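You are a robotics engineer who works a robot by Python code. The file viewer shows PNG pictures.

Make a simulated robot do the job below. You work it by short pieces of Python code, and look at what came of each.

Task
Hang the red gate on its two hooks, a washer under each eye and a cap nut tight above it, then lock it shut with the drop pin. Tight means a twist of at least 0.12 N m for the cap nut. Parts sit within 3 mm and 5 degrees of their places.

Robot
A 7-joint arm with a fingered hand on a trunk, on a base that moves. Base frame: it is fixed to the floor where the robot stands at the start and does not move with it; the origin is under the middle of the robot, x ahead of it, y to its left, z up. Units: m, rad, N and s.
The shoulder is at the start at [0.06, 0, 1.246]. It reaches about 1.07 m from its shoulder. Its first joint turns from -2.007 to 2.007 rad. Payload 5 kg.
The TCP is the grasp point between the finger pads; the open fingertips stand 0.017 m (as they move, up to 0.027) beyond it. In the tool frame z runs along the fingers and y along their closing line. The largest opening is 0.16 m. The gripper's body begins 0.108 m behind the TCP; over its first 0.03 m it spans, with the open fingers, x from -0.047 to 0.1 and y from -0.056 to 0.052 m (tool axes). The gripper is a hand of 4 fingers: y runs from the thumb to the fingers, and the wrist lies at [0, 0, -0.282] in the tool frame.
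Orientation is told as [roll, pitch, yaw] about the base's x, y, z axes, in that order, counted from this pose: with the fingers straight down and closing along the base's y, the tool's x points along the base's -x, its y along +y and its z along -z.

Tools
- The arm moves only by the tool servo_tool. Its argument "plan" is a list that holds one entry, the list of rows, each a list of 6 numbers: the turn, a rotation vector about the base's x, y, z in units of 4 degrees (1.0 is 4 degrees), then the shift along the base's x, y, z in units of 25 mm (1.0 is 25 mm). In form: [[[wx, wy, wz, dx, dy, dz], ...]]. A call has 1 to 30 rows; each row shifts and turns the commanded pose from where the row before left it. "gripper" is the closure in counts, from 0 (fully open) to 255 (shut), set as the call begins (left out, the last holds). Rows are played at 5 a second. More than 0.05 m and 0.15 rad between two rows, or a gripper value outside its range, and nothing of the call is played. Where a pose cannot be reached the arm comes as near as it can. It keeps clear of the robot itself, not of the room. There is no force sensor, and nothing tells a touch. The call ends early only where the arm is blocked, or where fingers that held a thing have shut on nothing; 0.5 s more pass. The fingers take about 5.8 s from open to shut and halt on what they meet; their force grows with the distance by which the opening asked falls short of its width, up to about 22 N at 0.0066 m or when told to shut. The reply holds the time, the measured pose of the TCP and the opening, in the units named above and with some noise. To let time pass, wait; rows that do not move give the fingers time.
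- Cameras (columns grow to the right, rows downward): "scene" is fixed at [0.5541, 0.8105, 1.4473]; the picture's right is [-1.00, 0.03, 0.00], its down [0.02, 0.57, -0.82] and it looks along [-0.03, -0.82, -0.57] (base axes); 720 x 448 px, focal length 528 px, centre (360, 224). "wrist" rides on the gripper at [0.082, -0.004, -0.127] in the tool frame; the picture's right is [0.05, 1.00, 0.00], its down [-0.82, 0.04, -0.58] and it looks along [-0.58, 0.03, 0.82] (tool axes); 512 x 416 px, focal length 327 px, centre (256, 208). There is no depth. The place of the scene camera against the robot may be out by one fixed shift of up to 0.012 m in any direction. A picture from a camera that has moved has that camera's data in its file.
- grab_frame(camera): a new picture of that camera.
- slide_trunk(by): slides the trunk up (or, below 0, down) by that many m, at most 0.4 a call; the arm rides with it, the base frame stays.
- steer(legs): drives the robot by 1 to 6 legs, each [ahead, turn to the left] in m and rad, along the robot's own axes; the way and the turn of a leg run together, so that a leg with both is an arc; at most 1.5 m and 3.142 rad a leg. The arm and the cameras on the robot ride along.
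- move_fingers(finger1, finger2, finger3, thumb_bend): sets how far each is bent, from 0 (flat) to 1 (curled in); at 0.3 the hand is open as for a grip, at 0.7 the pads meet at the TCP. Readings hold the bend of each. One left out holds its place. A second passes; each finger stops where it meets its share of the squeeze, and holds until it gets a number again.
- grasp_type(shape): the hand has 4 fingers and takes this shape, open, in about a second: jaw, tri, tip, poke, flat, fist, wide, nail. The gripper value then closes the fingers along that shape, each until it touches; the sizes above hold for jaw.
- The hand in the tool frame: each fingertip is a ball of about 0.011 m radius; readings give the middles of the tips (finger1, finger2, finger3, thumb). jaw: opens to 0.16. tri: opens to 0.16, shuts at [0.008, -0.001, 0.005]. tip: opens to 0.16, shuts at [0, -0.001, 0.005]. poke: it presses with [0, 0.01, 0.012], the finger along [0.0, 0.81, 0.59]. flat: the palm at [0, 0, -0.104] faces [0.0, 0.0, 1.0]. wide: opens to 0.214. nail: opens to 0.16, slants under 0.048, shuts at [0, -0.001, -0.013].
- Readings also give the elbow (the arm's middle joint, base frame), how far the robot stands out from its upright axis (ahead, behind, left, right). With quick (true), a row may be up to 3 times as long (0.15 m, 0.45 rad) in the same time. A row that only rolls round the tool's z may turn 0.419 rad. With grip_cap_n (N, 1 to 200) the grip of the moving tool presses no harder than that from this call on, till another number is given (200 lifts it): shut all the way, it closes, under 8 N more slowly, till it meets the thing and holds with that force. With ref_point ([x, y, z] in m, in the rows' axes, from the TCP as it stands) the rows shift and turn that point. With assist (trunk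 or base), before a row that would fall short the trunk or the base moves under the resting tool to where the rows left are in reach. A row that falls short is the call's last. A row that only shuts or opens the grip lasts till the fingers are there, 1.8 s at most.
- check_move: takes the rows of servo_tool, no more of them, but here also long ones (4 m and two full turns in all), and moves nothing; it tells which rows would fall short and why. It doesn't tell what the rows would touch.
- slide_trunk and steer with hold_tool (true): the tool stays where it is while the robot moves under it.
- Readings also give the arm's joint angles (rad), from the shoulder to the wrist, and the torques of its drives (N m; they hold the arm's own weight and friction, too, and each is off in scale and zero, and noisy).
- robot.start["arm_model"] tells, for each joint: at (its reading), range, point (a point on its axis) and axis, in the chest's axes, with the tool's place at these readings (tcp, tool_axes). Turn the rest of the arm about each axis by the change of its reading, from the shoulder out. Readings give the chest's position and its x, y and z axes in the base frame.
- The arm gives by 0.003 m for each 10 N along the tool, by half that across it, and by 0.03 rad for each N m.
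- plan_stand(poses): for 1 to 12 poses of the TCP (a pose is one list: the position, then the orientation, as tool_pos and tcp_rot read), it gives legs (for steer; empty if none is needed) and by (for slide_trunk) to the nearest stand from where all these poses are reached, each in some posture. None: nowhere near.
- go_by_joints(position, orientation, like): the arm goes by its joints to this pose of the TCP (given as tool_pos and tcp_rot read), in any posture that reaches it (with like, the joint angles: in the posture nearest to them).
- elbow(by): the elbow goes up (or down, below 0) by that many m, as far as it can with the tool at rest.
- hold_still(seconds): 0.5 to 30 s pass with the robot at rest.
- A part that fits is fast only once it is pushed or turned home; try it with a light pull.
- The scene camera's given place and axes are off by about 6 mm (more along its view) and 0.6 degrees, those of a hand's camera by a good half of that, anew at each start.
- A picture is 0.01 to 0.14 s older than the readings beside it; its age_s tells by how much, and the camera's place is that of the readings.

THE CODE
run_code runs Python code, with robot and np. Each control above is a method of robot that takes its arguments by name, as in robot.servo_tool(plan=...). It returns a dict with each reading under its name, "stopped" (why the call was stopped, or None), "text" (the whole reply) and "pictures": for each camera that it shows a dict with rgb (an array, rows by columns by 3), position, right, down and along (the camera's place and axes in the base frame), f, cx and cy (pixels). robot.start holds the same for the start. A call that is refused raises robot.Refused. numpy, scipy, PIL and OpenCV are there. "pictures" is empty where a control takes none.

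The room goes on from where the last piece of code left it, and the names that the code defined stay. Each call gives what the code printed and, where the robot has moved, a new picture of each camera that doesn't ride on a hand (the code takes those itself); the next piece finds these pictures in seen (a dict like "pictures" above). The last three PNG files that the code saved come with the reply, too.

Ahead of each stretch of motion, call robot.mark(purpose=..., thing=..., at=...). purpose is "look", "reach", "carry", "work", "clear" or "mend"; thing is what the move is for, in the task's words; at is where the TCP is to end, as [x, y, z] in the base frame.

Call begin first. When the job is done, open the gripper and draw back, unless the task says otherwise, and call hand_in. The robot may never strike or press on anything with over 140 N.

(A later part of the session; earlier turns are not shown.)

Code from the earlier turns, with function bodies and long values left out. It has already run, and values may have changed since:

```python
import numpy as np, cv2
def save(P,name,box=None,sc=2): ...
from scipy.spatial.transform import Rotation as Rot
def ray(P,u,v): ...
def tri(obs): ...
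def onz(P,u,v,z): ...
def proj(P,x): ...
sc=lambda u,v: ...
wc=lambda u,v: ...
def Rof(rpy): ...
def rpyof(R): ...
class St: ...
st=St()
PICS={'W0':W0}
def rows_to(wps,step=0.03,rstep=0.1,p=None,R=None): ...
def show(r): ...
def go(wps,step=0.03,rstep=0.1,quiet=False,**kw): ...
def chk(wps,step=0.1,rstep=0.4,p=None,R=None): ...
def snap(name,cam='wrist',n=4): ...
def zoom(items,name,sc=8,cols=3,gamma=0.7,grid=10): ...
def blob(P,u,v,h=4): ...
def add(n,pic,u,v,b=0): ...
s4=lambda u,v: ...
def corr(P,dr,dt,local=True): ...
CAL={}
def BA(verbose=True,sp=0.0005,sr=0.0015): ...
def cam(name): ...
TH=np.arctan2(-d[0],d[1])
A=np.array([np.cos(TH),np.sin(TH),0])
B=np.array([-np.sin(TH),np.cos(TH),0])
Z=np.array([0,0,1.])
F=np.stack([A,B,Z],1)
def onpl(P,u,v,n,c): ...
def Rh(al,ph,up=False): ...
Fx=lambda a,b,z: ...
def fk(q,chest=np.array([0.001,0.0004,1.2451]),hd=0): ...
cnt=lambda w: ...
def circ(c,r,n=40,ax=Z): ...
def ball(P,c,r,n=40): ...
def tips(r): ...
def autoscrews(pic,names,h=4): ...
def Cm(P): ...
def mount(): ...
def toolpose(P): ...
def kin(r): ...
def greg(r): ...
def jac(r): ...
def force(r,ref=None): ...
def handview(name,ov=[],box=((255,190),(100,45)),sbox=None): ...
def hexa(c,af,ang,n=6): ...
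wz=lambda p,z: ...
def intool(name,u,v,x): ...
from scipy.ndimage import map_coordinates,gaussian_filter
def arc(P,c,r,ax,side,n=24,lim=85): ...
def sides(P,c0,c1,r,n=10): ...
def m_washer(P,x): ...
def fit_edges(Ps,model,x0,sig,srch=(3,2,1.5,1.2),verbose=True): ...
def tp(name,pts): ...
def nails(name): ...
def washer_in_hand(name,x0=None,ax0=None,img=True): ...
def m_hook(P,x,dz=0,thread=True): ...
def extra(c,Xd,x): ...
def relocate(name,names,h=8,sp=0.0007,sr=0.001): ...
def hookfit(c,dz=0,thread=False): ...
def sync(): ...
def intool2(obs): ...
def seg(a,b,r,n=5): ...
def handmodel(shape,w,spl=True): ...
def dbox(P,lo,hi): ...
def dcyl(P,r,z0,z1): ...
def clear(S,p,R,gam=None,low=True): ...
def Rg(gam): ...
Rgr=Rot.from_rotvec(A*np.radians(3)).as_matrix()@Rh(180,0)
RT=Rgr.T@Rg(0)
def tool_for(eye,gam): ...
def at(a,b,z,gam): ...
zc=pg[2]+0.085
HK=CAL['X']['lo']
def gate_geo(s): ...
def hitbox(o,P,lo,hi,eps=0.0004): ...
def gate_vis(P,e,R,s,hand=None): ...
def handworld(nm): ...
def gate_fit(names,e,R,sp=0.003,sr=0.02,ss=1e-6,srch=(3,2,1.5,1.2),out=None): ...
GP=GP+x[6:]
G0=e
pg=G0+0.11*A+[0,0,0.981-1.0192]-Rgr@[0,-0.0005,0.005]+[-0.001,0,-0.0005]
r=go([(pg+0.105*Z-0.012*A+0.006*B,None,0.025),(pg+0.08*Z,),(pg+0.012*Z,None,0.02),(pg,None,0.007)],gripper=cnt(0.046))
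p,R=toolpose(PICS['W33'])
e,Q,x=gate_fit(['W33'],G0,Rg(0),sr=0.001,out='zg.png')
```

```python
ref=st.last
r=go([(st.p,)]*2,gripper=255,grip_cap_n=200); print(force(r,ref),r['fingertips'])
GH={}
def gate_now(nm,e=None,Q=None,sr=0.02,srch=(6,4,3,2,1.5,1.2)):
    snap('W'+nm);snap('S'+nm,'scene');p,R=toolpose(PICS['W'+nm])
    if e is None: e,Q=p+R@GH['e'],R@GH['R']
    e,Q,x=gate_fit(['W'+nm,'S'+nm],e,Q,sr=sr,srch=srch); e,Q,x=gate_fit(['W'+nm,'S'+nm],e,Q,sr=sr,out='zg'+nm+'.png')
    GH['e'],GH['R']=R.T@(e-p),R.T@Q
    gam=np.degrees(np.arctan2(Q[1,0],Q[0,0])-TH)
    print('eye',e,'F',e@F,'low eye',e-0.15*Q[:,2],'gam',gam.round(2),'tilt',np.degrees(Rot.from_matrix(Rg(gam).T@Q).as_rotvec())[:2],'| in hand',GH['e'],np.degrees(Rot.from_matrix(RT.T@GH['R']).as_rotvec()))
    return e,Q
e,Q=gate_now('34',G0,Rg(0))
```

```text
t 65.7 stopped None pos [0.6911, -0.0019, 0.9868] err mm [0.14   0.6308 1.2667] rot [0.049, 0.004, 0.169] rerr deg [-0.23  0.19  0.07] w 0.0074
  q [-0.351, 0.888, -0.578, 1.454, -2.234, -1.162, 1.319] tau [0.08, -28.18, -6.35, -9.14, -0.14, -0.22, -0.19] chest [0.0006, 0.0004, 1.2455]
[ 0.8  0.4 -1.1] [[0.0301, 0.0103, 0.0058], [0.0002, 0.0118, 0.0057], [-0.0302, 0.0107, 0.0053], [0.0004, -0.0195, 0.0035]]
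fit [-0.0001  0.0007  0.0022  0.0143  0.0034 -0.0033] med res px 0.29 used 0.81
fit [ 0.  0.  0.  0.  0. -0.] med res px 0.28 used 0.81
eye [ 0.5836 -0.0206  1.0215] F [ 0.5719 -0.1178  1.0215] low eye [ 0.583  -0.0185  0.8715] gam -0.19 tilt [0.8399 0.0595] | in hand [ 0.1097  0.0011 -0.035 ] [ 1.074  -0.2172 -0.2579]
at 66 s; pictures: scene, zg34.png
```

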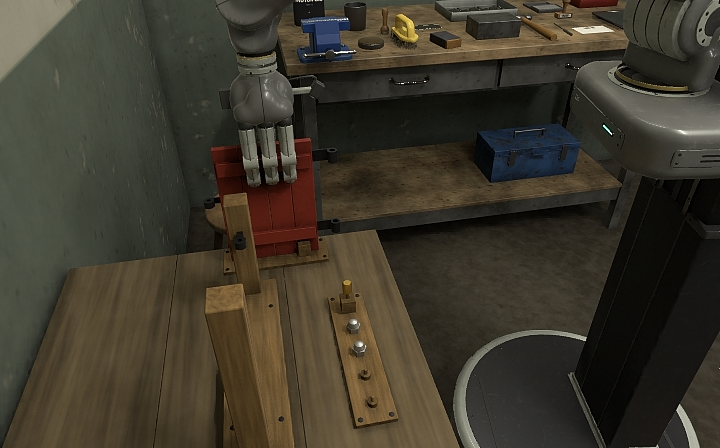

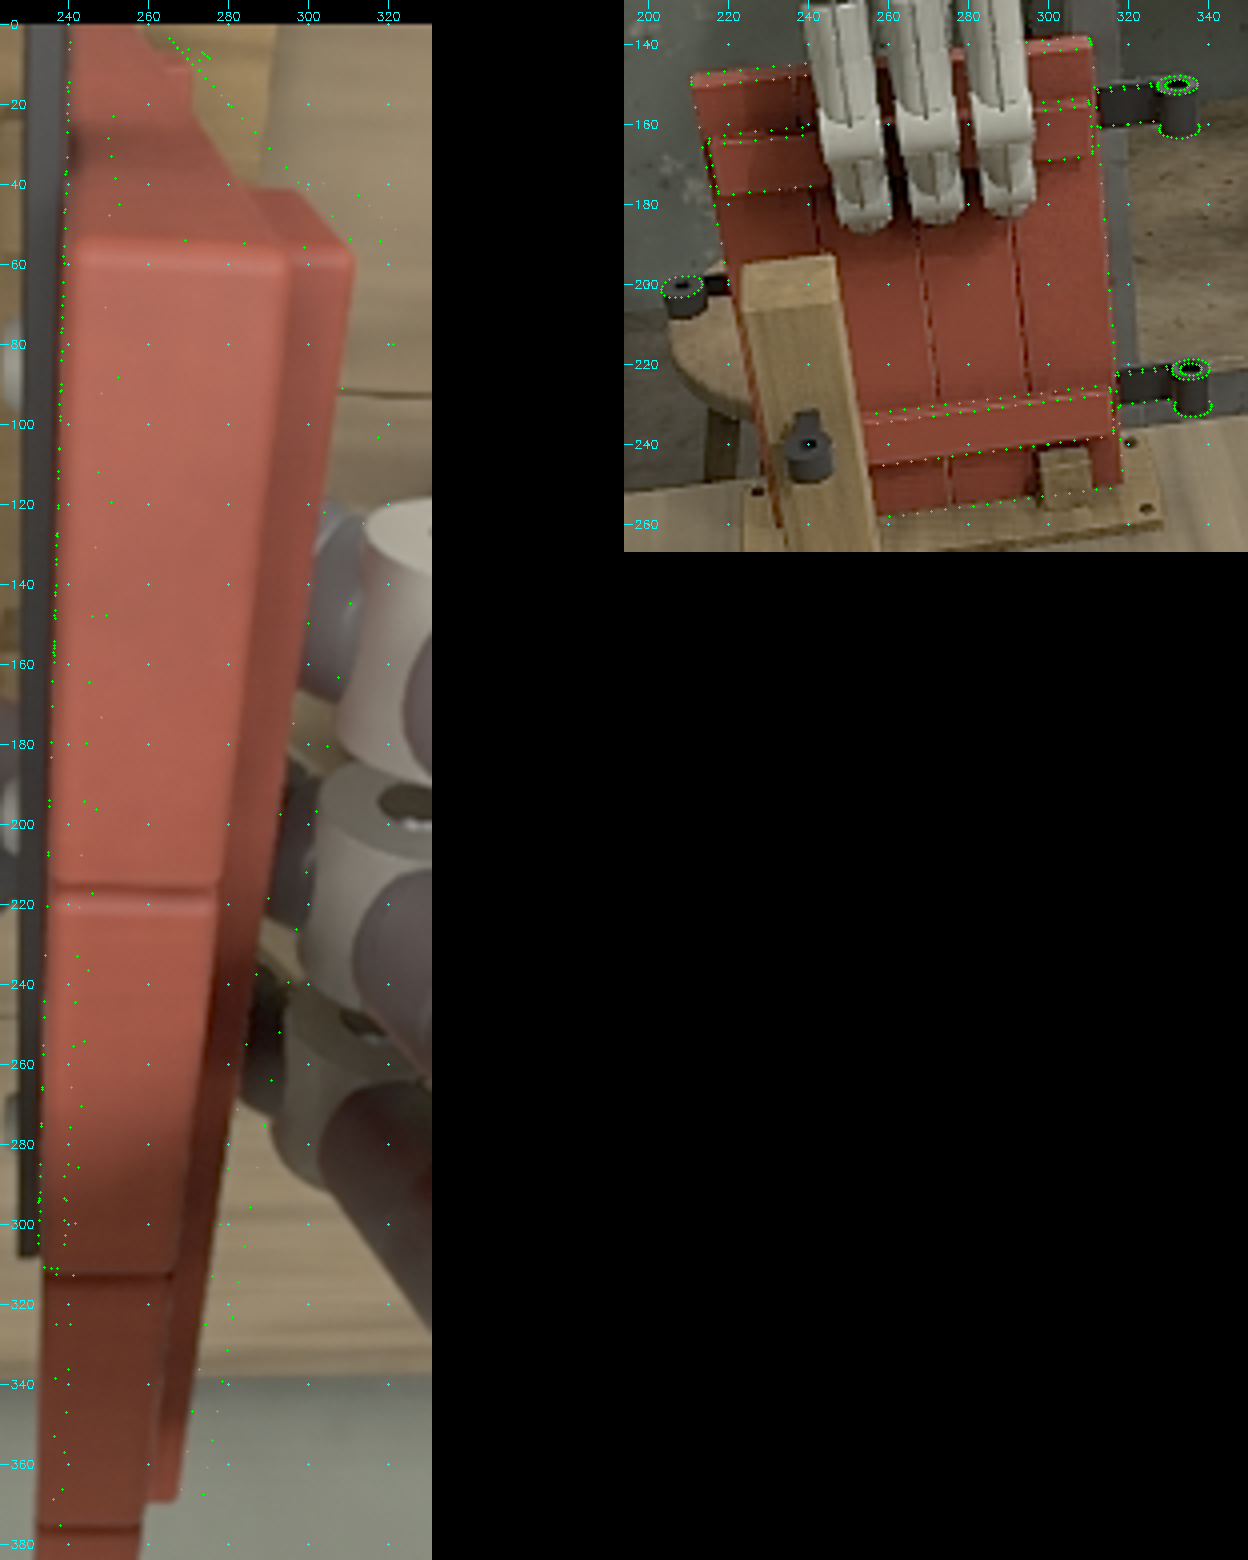

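```python
_geo=gate_geo
def gate_geo(s):
    L,b=_geo(s); g0,g1,zt,zb,n0,n1,nb,gi,bt=s[:9]
    L+=[np.linspace([g0,n0+.002,zt-.0003],[g0,n1-.002,zt-.0003],10),np.linspace([g1-gi,n1+.003,bt],[g1-gi,nb-.001,bt],6)]
    return L,b
def gscore(names,e,R,V):
    L,_=gate_geo(GP);tot=0
    for n in names:
        P=cam(n)
        if 'gm' not in PICS[n]:
            im=np.asarray(P['rgb'],float);PICS[n]['gm']=np.minimum(np.sqrt(sum(gaussian_filter(im,(1,1,0),order=o)**2 for o in((1,0,0),(0,1,0))).sum(-1)),10)
        uv=proj(P,e+np.vstack([l[m] for l,m in zip(L,V[n])])@R.T);tot+=map_coordinates(PICS[n]['gm'],[uv[:,1]-.5,uv[:,0]-.5],order=1).sum()
    return tot
def coarse(nm,e,Q,rn=.005,rt=4):
    names=['W'+nm,'S'+nm];V={n:gate_vis(cam(n),e,Q,GP,handworld(nm)) for n in names};best=[]
    for dn in np.arange(-rn,rn+1e-6,.0005):
        for t in np.arange(-rt,rt+.01,.5):
            for y in(-.6,0,.6):
                R=Q@Rot.from_rotvec(np.radians([t,0,y])).as_matrix();e2=e+Q@[.11,dn,0]-R@[.11,0,0];best.append((gscore(names,e2,R,V),dn,t,y,e2,R))
    best.sort(key=lambda b:-b[0]);print([np.round(b[:4],4) for b in best[:2]]);return best[0][4:]
def gate_now(nm,e=None,Q=None,new=True,**kw):
    if new: snap('W'+nm);snap('S'+nm,'scene')
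    p,R=toolpose(PICS['W'+nm])
    if e is None: e,Q=p+R@GH['e'],R@GH['R']
    e,Q=coarse(nm,e,Q,**kw)
    e,Q,x=gate_fit(['W'+nm,'S'+nm],e,Q); e,Q,x=gate_fit(['W'+nm,'S'+nm],e,Q,out='zg'+nm+'.png')
    GH['e'],GH['R']=R.T@(e-p),R.T@Q
    gam=np.degrees(np.arctan2(Q[1,0],Q[0,0])-TH)
    print('eye',e,'F',e@F,'low eye',e-0.15*Q[:,2],'gam',gam.round(2),'tilt',np.degrees(Rot.from_matrix(Rg(gam).T@Q).as_rotvec())[:2],'| in hand',GH['e'],np.degrees(Rot.from_matrix(RT.T@GH['R']).as_rotvec()))
    return e,Q
e,Q=gate_now('34',G0,Rg(0),new=False,rt=2)
robot.mark(purpose='carry',thing='red gate',at=list(tool_for(wz(HK,1.051),138)[0]))
r=go([(st.p+0.01*Z,None,0.005),(st.p+0.04*Z,None,0.012),(st.p+0.07*Z-0.012*A,None,0.017)]); print(force(r,ref),r['fingertips'])
e,Q=gate_now('35',rn=.002)
```

```text
[array([5085.7456,   -0.0025,    1.5   ,    0.    ]), array([4990.1287,   -0.003 ,    1.5   ,   -0.6   ])]
fit [-0.0002 -0.0007  0.0003 -0.0108 -0.0001 -0.0024] med res px 0.29 used 0.83
fit [ 0.     -0.0001 -0.     -0.0014 -0.0003 -0.0005] med res px 0.25 used 0.85
eye [ 0.5837 -0.0236  1.0197] F [ 0.5716 -0.1207  1.0197] low eye [ 0.5831 -0.0215  0.8697] gam -0.16 tilt [0.8088 0.0891] | in hand [ 0.1101 -0.0019 -0.0333] [ 1.0429 -0.1875 -0.2318]
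t 67.6 stopped None pos [0.6792, -0.0033, 1.0562] err mm [0.0715 1.2345 0.6667] rot [0.047, 0.001, 0.174] rerr deg [-0.31  0.    0.36] w 0.0075
  q [-0.389, 0.766, -0.627, 1.482, -2.257, -1.269, 1.381] tau [0.35, -28.53, -6.07, -10.79, 0.05, -0.16, -0.09] chest [0.0008, 0.0004, 1.2455]
[ 0.5  0.1 -4.2] [[0.0301, 0.0103, 0.0058], [0.0002, 0.0118, 0.0057], [-0.0302, 0.0107, 0.0053], [0.0004, -0.0195, 0.0035]]
[array([5615.7591,    0.0005,   -0.5   ,    0.6   ]), array([5582.923 ,    0.0005,    0.    ,    0.6   ])]
fit [0.0011 0.0001 0.0004 0.0017 0.0041 0.0004] med res px 0.25 used 0.89
fit [-0.      0.      0.      0.     -0.0001 -0.    ] med res px 0.22 used 0.88
eye [ 0.5719 -0.0267  1.0905] F [ 0.5594 -0.1218  1.0905] low eye [ 0.5711 -0.0259  0.9405] gam 0.64 tilt [0.36   0.2131] | in hand [ 0.1088 -0.0027 -0.0342] [0.6809 0.0164 0.3931]
at 68 s; pictures: scene, zg34.png, zg35.png
```

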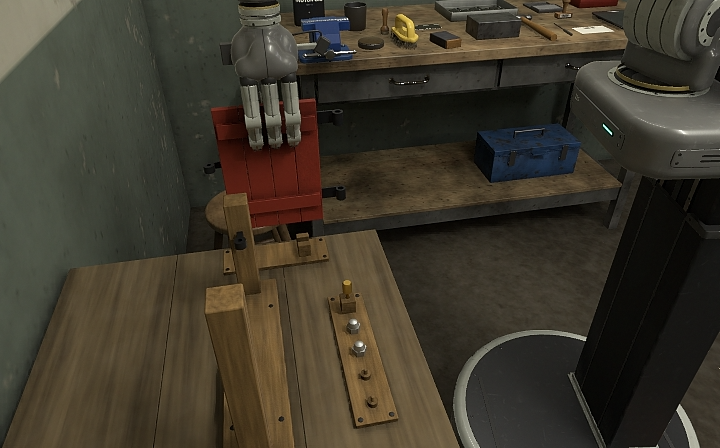

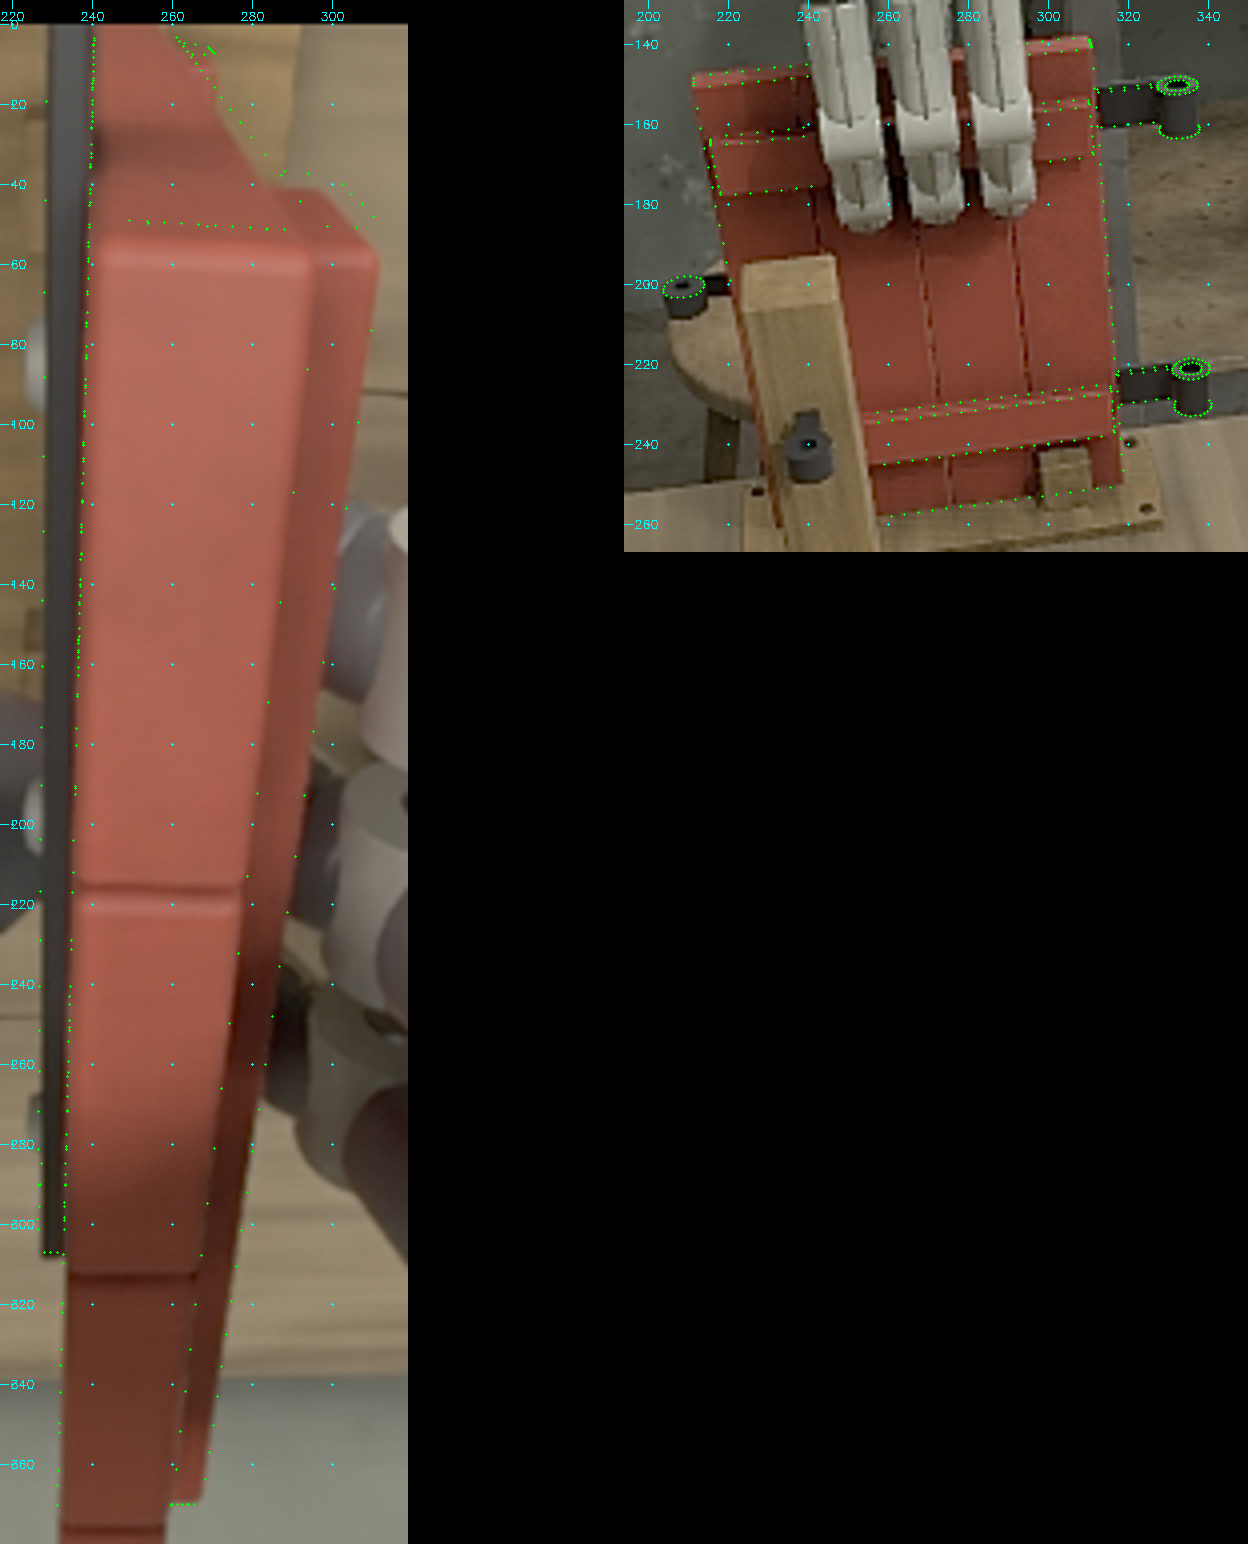

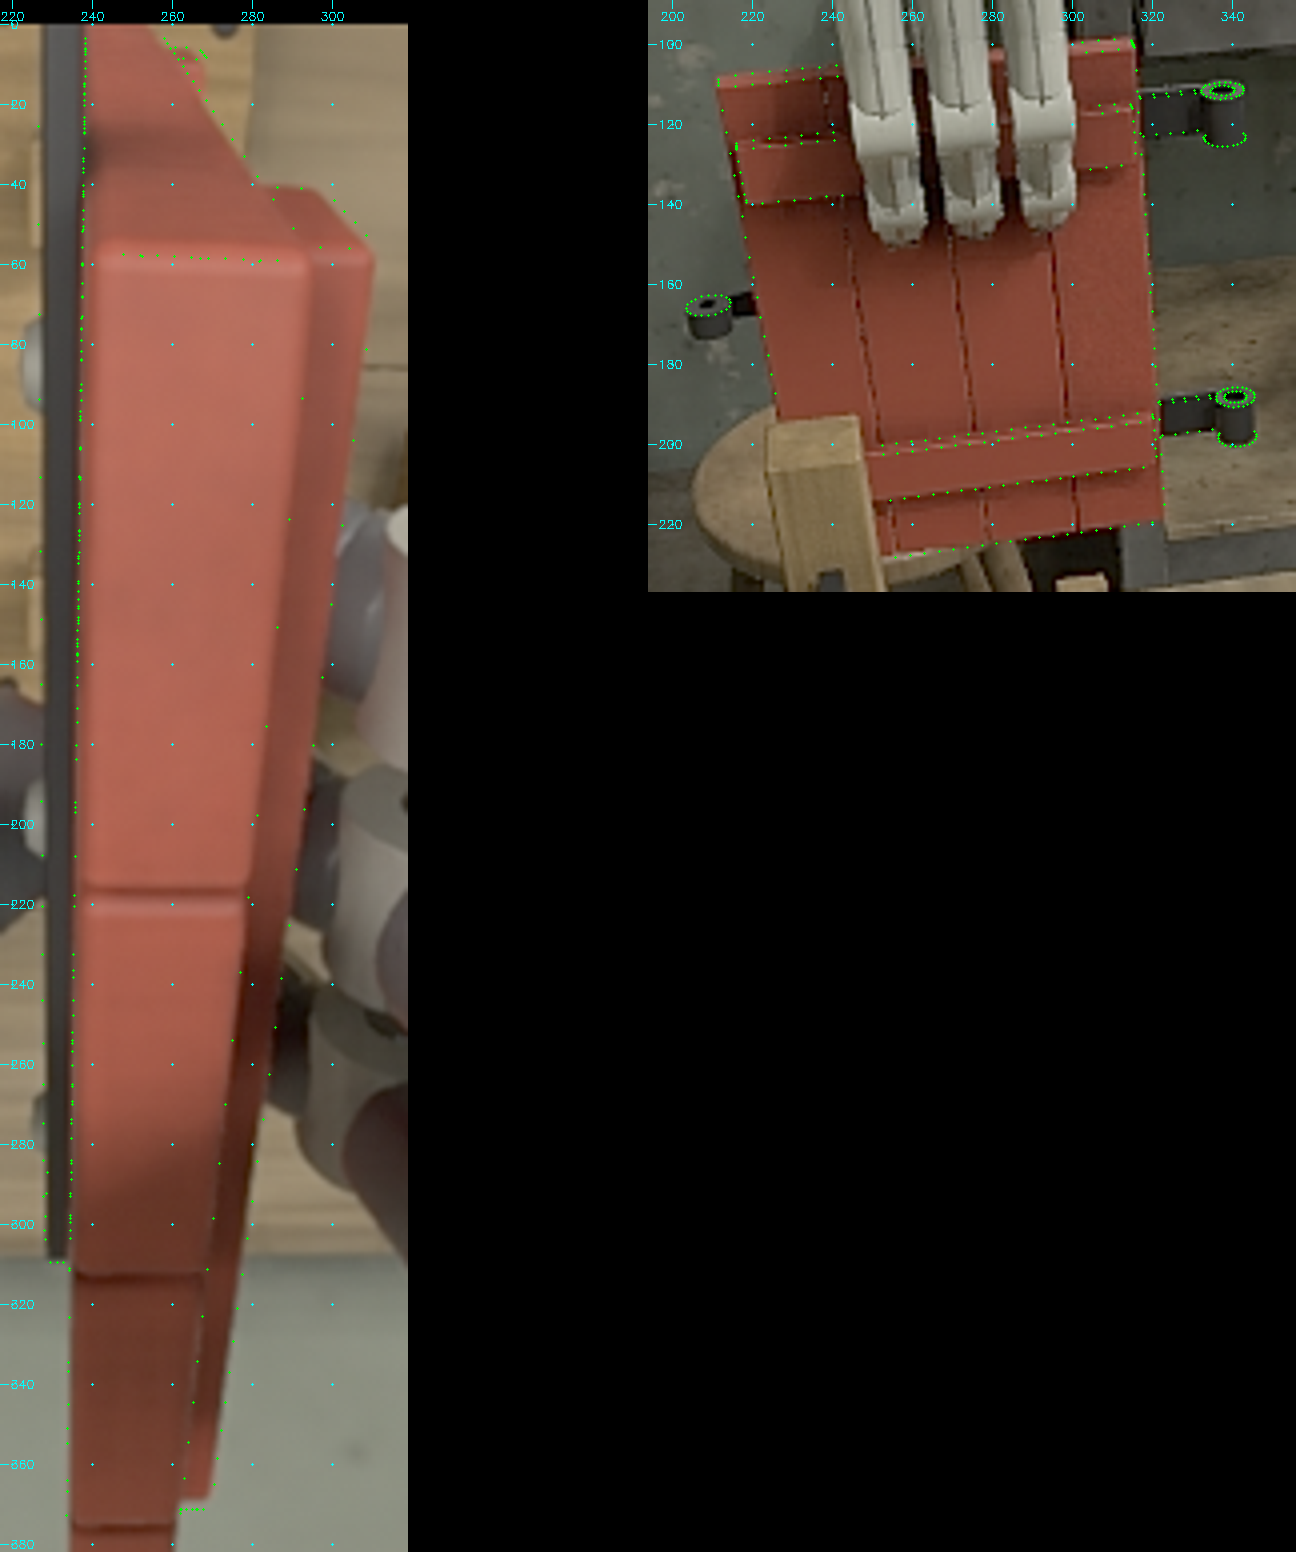

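```python
def tool_for(eye,gam): R=Rg(gam)@GH['R'].T; return eye-R@GH['e'],R
carry=[at(.60,-.10,zc,12),at(.555,-.02,zc,50),at(.545,.12,zc,95),at(.565,.26,zc-.003,128),tool_for(wz(HK,1.091)-0.05*A,138)]
print(len(rows_to(carry,.028,.115)[0]))
r=go(carry,step=0.028,rstep=0.115); print(force(r,ref),r['fingertips'])
e,Q=gate_now('36',rn=.0015,rt=2)
```

```text
25
t 73.1 stopped None pos [0.5473, 0.4226, 1.059] err mm [ 1.5115 -0.7525  1.9995] rot [0.034, 0.001, 2.57] rerr deg [ 0.27 -0.26  0.03] w 0.0073
  q [-0.951, 0.784, -0.372, 1.339, -2.499, -1.302, -0.089] tau [-0.72, -31.88, -3.83, -11.45, -0.18, -0.09, -0.25] chest [0.0008, 0.0003, 1.2451]
[ 0.4  0.1 -5.2] [[0.0301, 0.0099, 0.0061], [0.0002, 0.0118, 0.0057], [-0.0307, 0.0118, 0.0056], [0.0004, -0.0195, 0.0035]]
[array([5696.8608,   -0.0005,   -0.5   ,    0.6   ]), array([5533.9443,    0.    ,   -0.5   ,    0.6   ])]
fit [-0.0004 -0.0003 -0.0011 -0.0034  0.0016  0.0024] med res px 0.41 used 0.79
fit [-0.     -0.     -0.     -0.0003  0.0003  0.0003] med res px 0.39 used 0.81
eye [0.6415 0.3688 1.0922] F [0.6941 0.2565 1.0922] low eye [0.6425 0.37   0.9422] gam 138.66 tilt [-0.598   0.0769] | in hand [ 0.1085 -0.0043 -0.0331] [0.4135 0.0295 1.1503]
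at 73 s; pictures: scene, zg36.png
```

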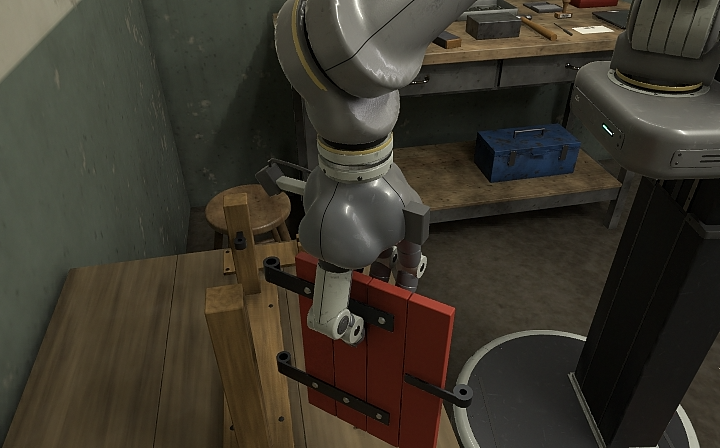

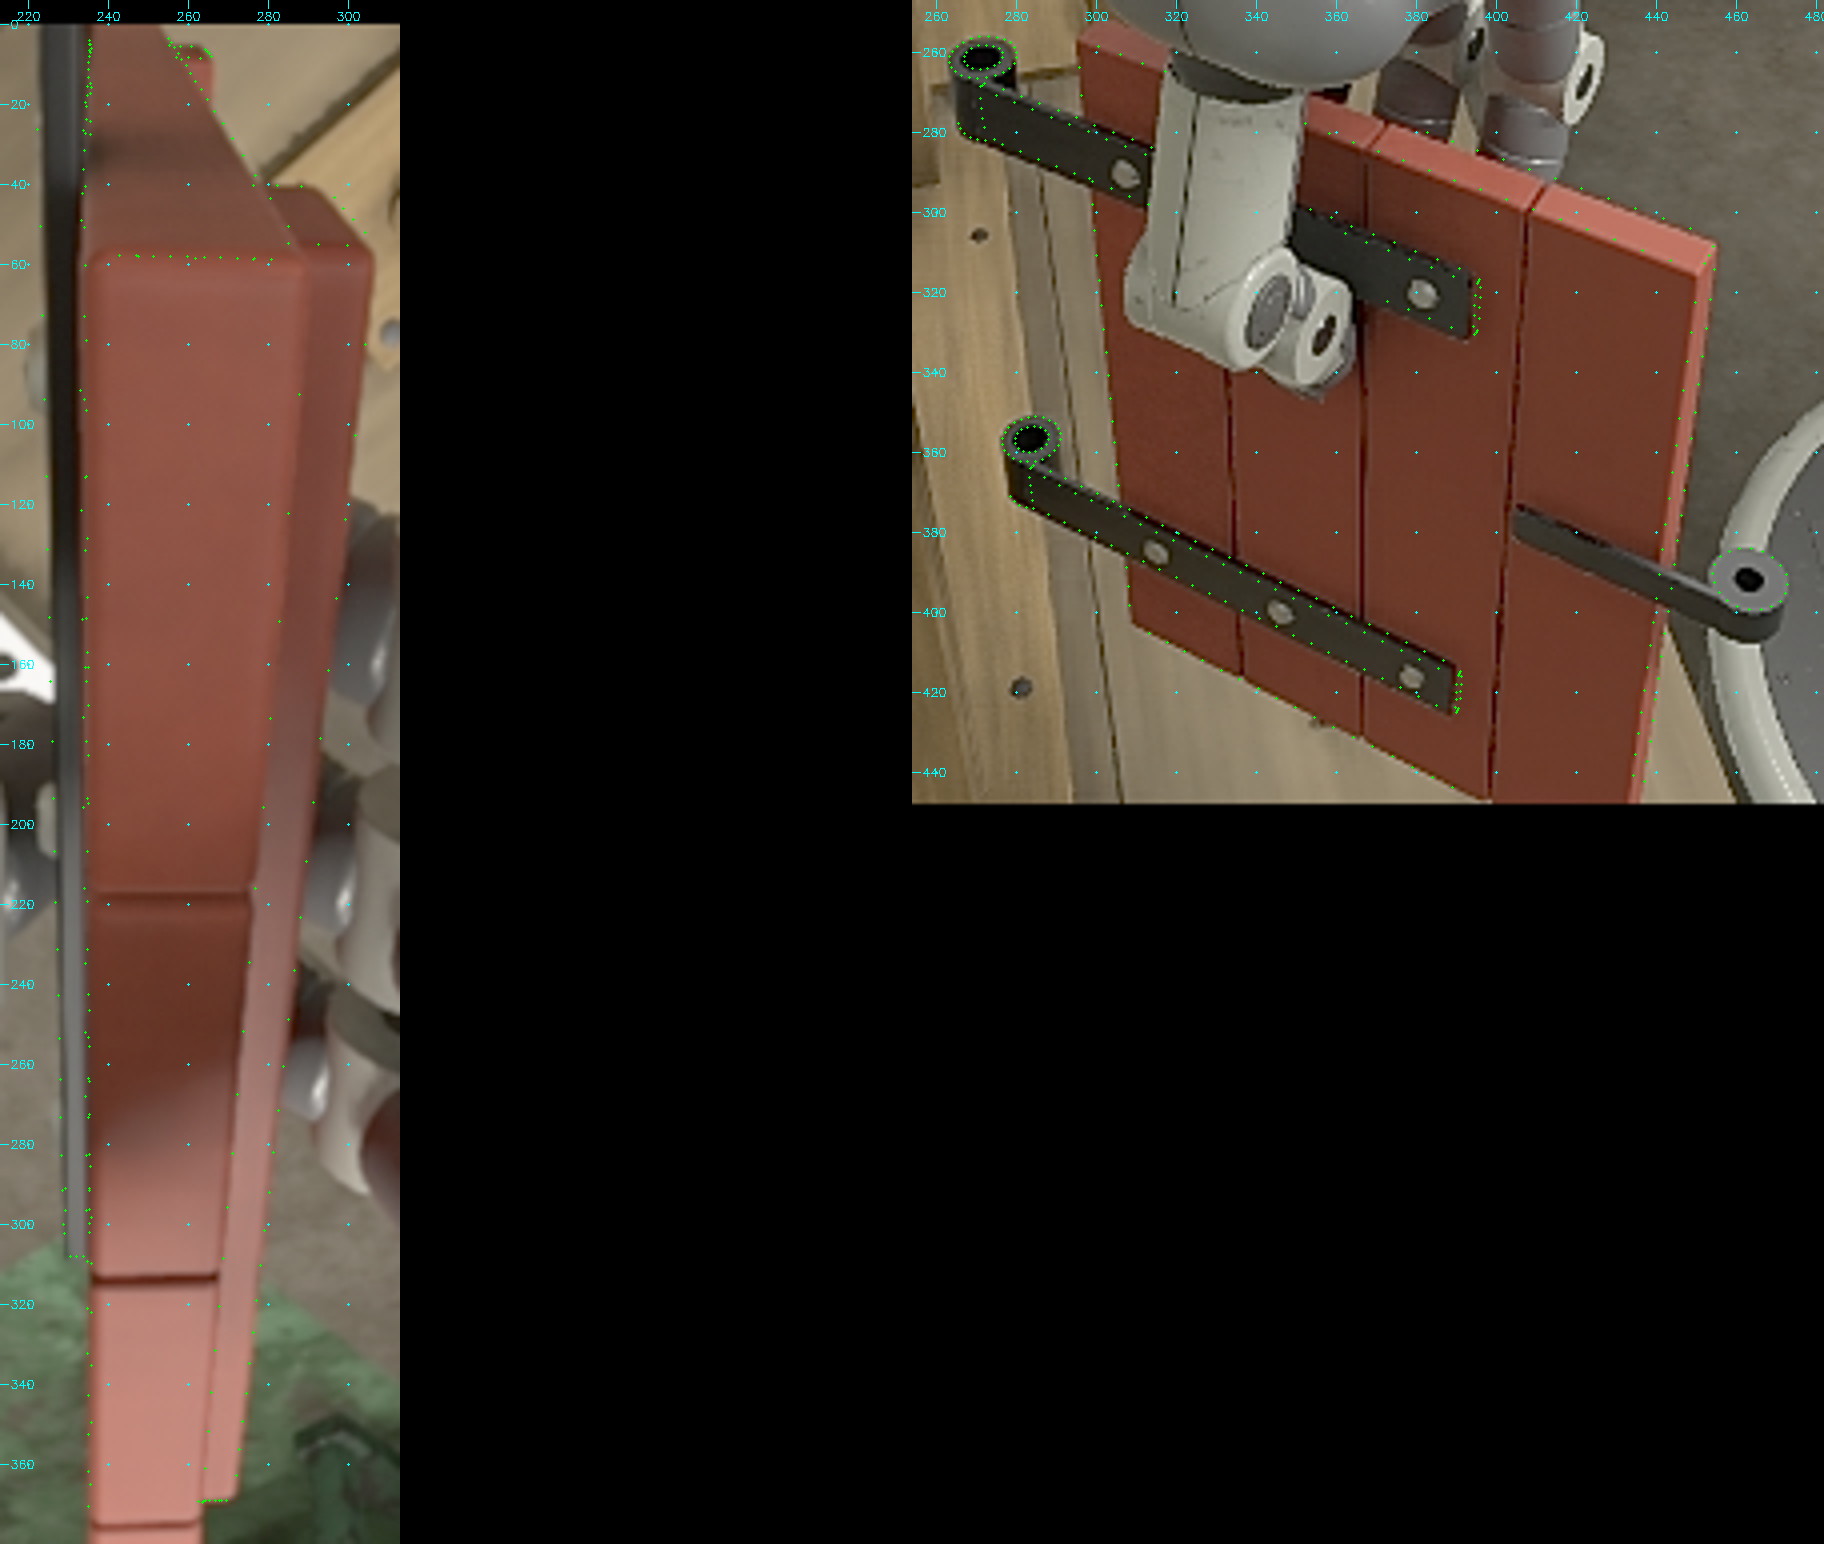

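```python
def rep(names,e,Q):
    e2,Q2,_=gate_fit(names,e,Q); print(names,'up',(e2-0.021*Q2[:,2]-wz(HK,0))*1000,'low',(e2-0.171*Q2[:,2]-wz(HK,0))*1000); return e2,Q2
for n in(['S36'],['W36'],['S36','W36']): rep(n,e,Q)
def delta_to(e,Q,e2,Q2):
    D=Q2@Q.T; return e2+D@(st.p-e),D@st.R
p2,R2=delta_to(e,Q,wz(HK,1.089),Rg(138.5))
r=go([(p2-0.008*A+0.002*Z,R2,0.014),(p2,None,0.005)]); print(force(r,ref))
e,Q=gate_now('37',rn=.001,rt=1)
for n in(['S37'],['W37'],['S37','W37']): rep(n,e,Q)
```

```text
fit [ 0.0002  0.0005 -0.0003 -0.0067  0.0002  0.0025] med res px 0.28 used 0.83
['S36'] up [ -46.7542   -6.4501 1071.2833] low [-45.79    -6.2269 921.2866]
fit [-0.      0.0001 -0.      0.0008  0.0006 -0.0012] med res px 0.45 used 0.85
['W36'] up [ -47.1528   -7.3444 1071.1028] low [-46.2518  -5.9978 921.1116]
fit [-0.     -0.      0.     -0.      0.0001 -0.0001] med res px 0.4 used 0.81
['S36', 'W36'] up [ -47.0639   -7.2914 1071.2182] low [-46.0797  -6.0724 921.2264]
t 74.8 stopped None pos [0.5937, 0.4314, 1.0545] err mm [0.7928 0.6066 0.5267] rot [0.047, -0.001, 2.57] rerr deg [ 0.17 -0.15  0.2 ] w 0.0073
  q [-0.874, 0.906, -0.358, 1.114, -2.447, -1.435, -0.052] tau [-0.8, -34.0, -3.74, -11.37, -0.24, -0.13, -0.25] chest [0.0007, 0.0007, 1.2451]
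[ 0.5  0.2 -4.4]
[array([4087.1806,    0.    ,    0.5   ,    0.    ]), array([4049.0454,    0.    ,    0.    ,    0.    ])]
fit [-0.0005  0.0003 -0.0006  0.005   0.002  -0.0008] med res px 0.43 used 0.86
fit [ 0.      0.0001 -0.      0.0007  0.     -0.0005] med res px 0.44 used 0.83
eye [0.6893 0.378  1.0879] F [0.7427 0.2576 1.0879] low eye [0.6882 0.378  0.9379] gam 138.55 tilt [ 0.2442 -0.3442] | in hand [ 0.1081 -0.0041 -0.032 ] [ 0.6993 -0.2379  1.0759]
fit [-0.0004 -0.0011 -0.0011 -0.0076 -0.0067  0.0048] med res px 0.23 used 0.83
['S37'] up [   0.0985    1.2688 1066.9473] low [  0.0106   0.0511 916.9522]
fit [ 0.0008  0.      0.0008  0.0044 -0.0097  0.0013] med res px 0.33 used 0.83
['W37'] up [   1.1011    1.8601 1068.4336] low [  1.4507   2.4583 918.4352]
fit [ 0.      0.      0.      0.0001 -0.0001  0.    ] med res px 0.44 used 0.83
['S37', 'W37'] up [   0.4033    1.8185 1066.948 ] low [ -0.682    1.765  916.9519]
at 75 s; pictures: scene, zg37.png
```

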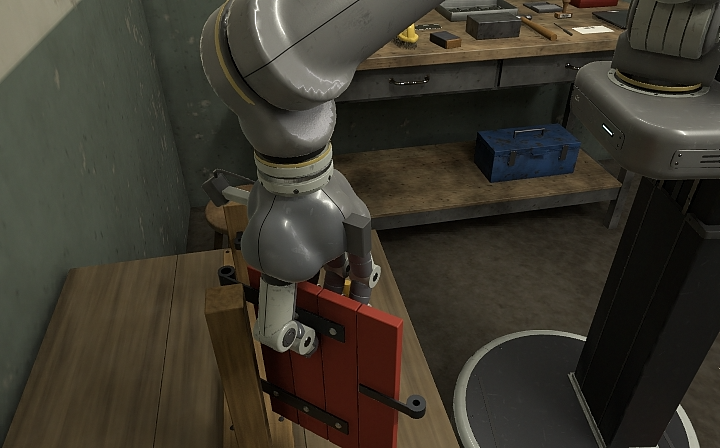

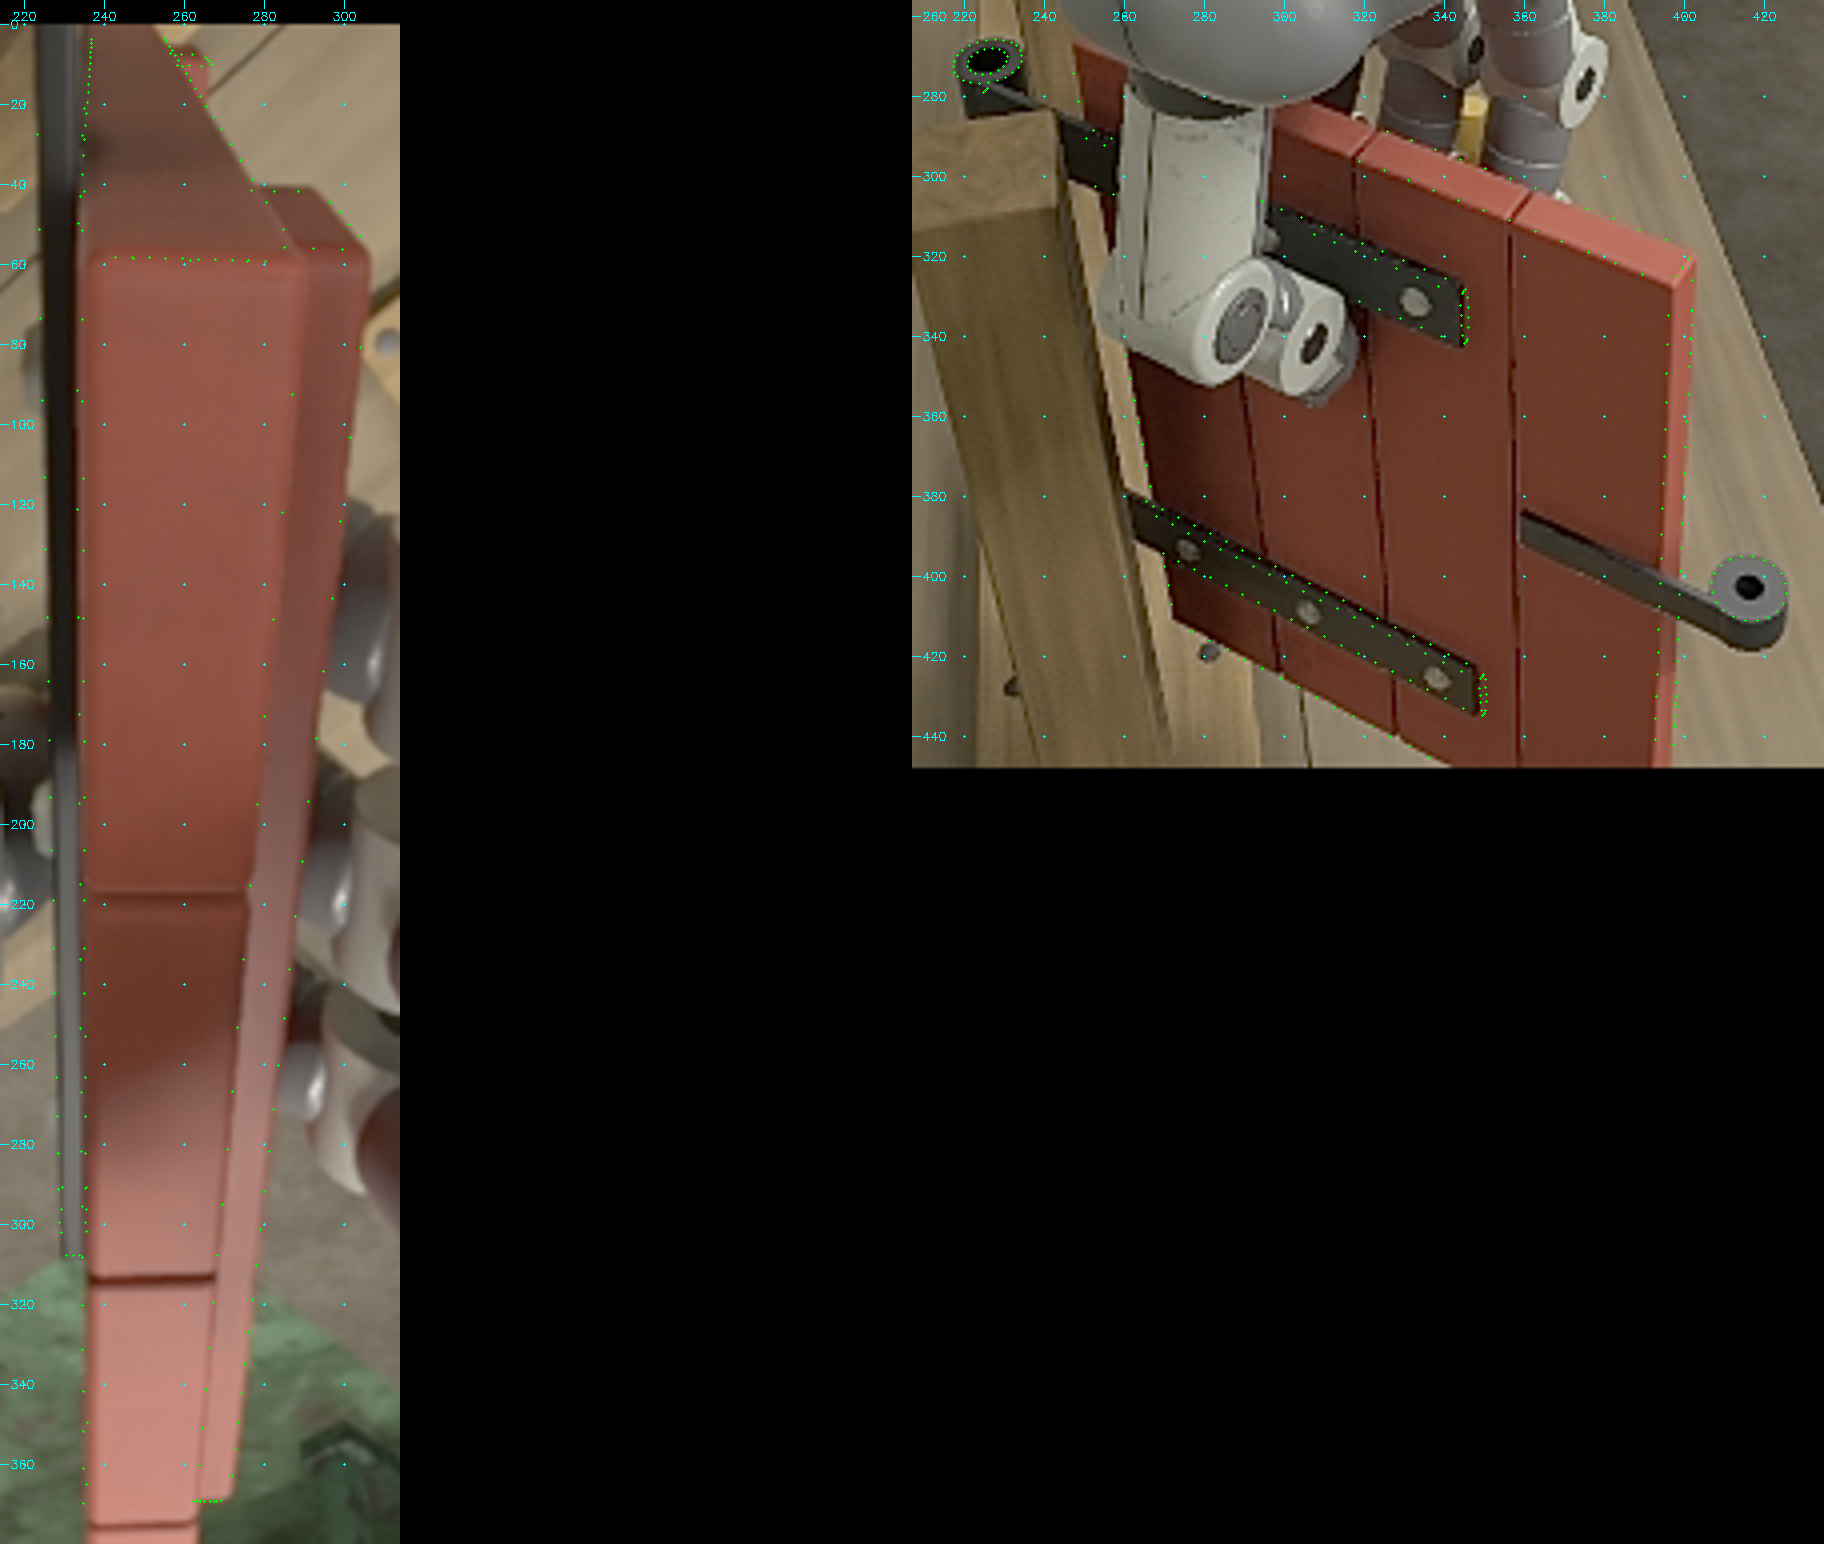

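```python
ref2=st.last
q=st.p+[-0.0003,-0.0012,-0.002]
r=go([(q,),(q-0.009*Z,None,0.003)]); print(force(r,ref2))
e,Q=gate_now('38',rn=.001,rt=1)
for n in(['S38'],['W38']): rep(n,e,Q)
```

```text
t 76.6 stopped None pos [0.5944, 0.4295, 1.0443] err mm [ 1.7928 -0.0934  1.3267] rot [0.047, -0.001, 2.57] rerr deg [ 0.17 -0.15  0.2 ] w 0.0068
  q [-0.874, 0.918, -0.36, 1.124, -2.45, -1.41, -0.068] tau [-0.16, -34.38, -4.26, -11.37, -0.11, -0.25, -0.19] chest [0.0008, 0.0008, 1.2451]
[ 0.1  0.4 -0.6]
[array([3869.3606,    0.    ,   -0.5   ,    0.    ]), array([3775.7043,    0.    ,    0.    ,    0.    ])]
fit [ 0.0003  0.0006  0.0005  0.0092 -0.0009  0.0006] med res px 0.42 used 0.75
fit [-0.0001  0.0001  0.0002  0.001   0.0017  0.    ] med res px 0.38 used 0.74
eye [0.6901 0.3753 1.0757] F [0.7431 0.2548 1.0757] low eye [0.6896 0.3778 0.9257] gam 138.82 tilt [-0.7023 -0.6617] | in hand [ 0.1082 -0.0045 -0.032 ] [-0.2728 -0.5903  1.11  ]
fit [-0.0006  0.0006 -0.0003 -0.0235 -0.0044  0.0007] med res px 0.28 used 0.83
['S38'] up [   0.6957    0.4964 1056.2126] low [  0.8403  -0.5579 906.2164]
fit [ 0.0011 -0.0006  0.0005 -0.0078 -0.012   0.0003] med res px 0.28 used 0.86
['W38'] up [   2.1752   -0.9929 1056.7493] low [  3.4634   0.3117 906.7605]
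at 77 s; pictures: scene, zg38.png
```

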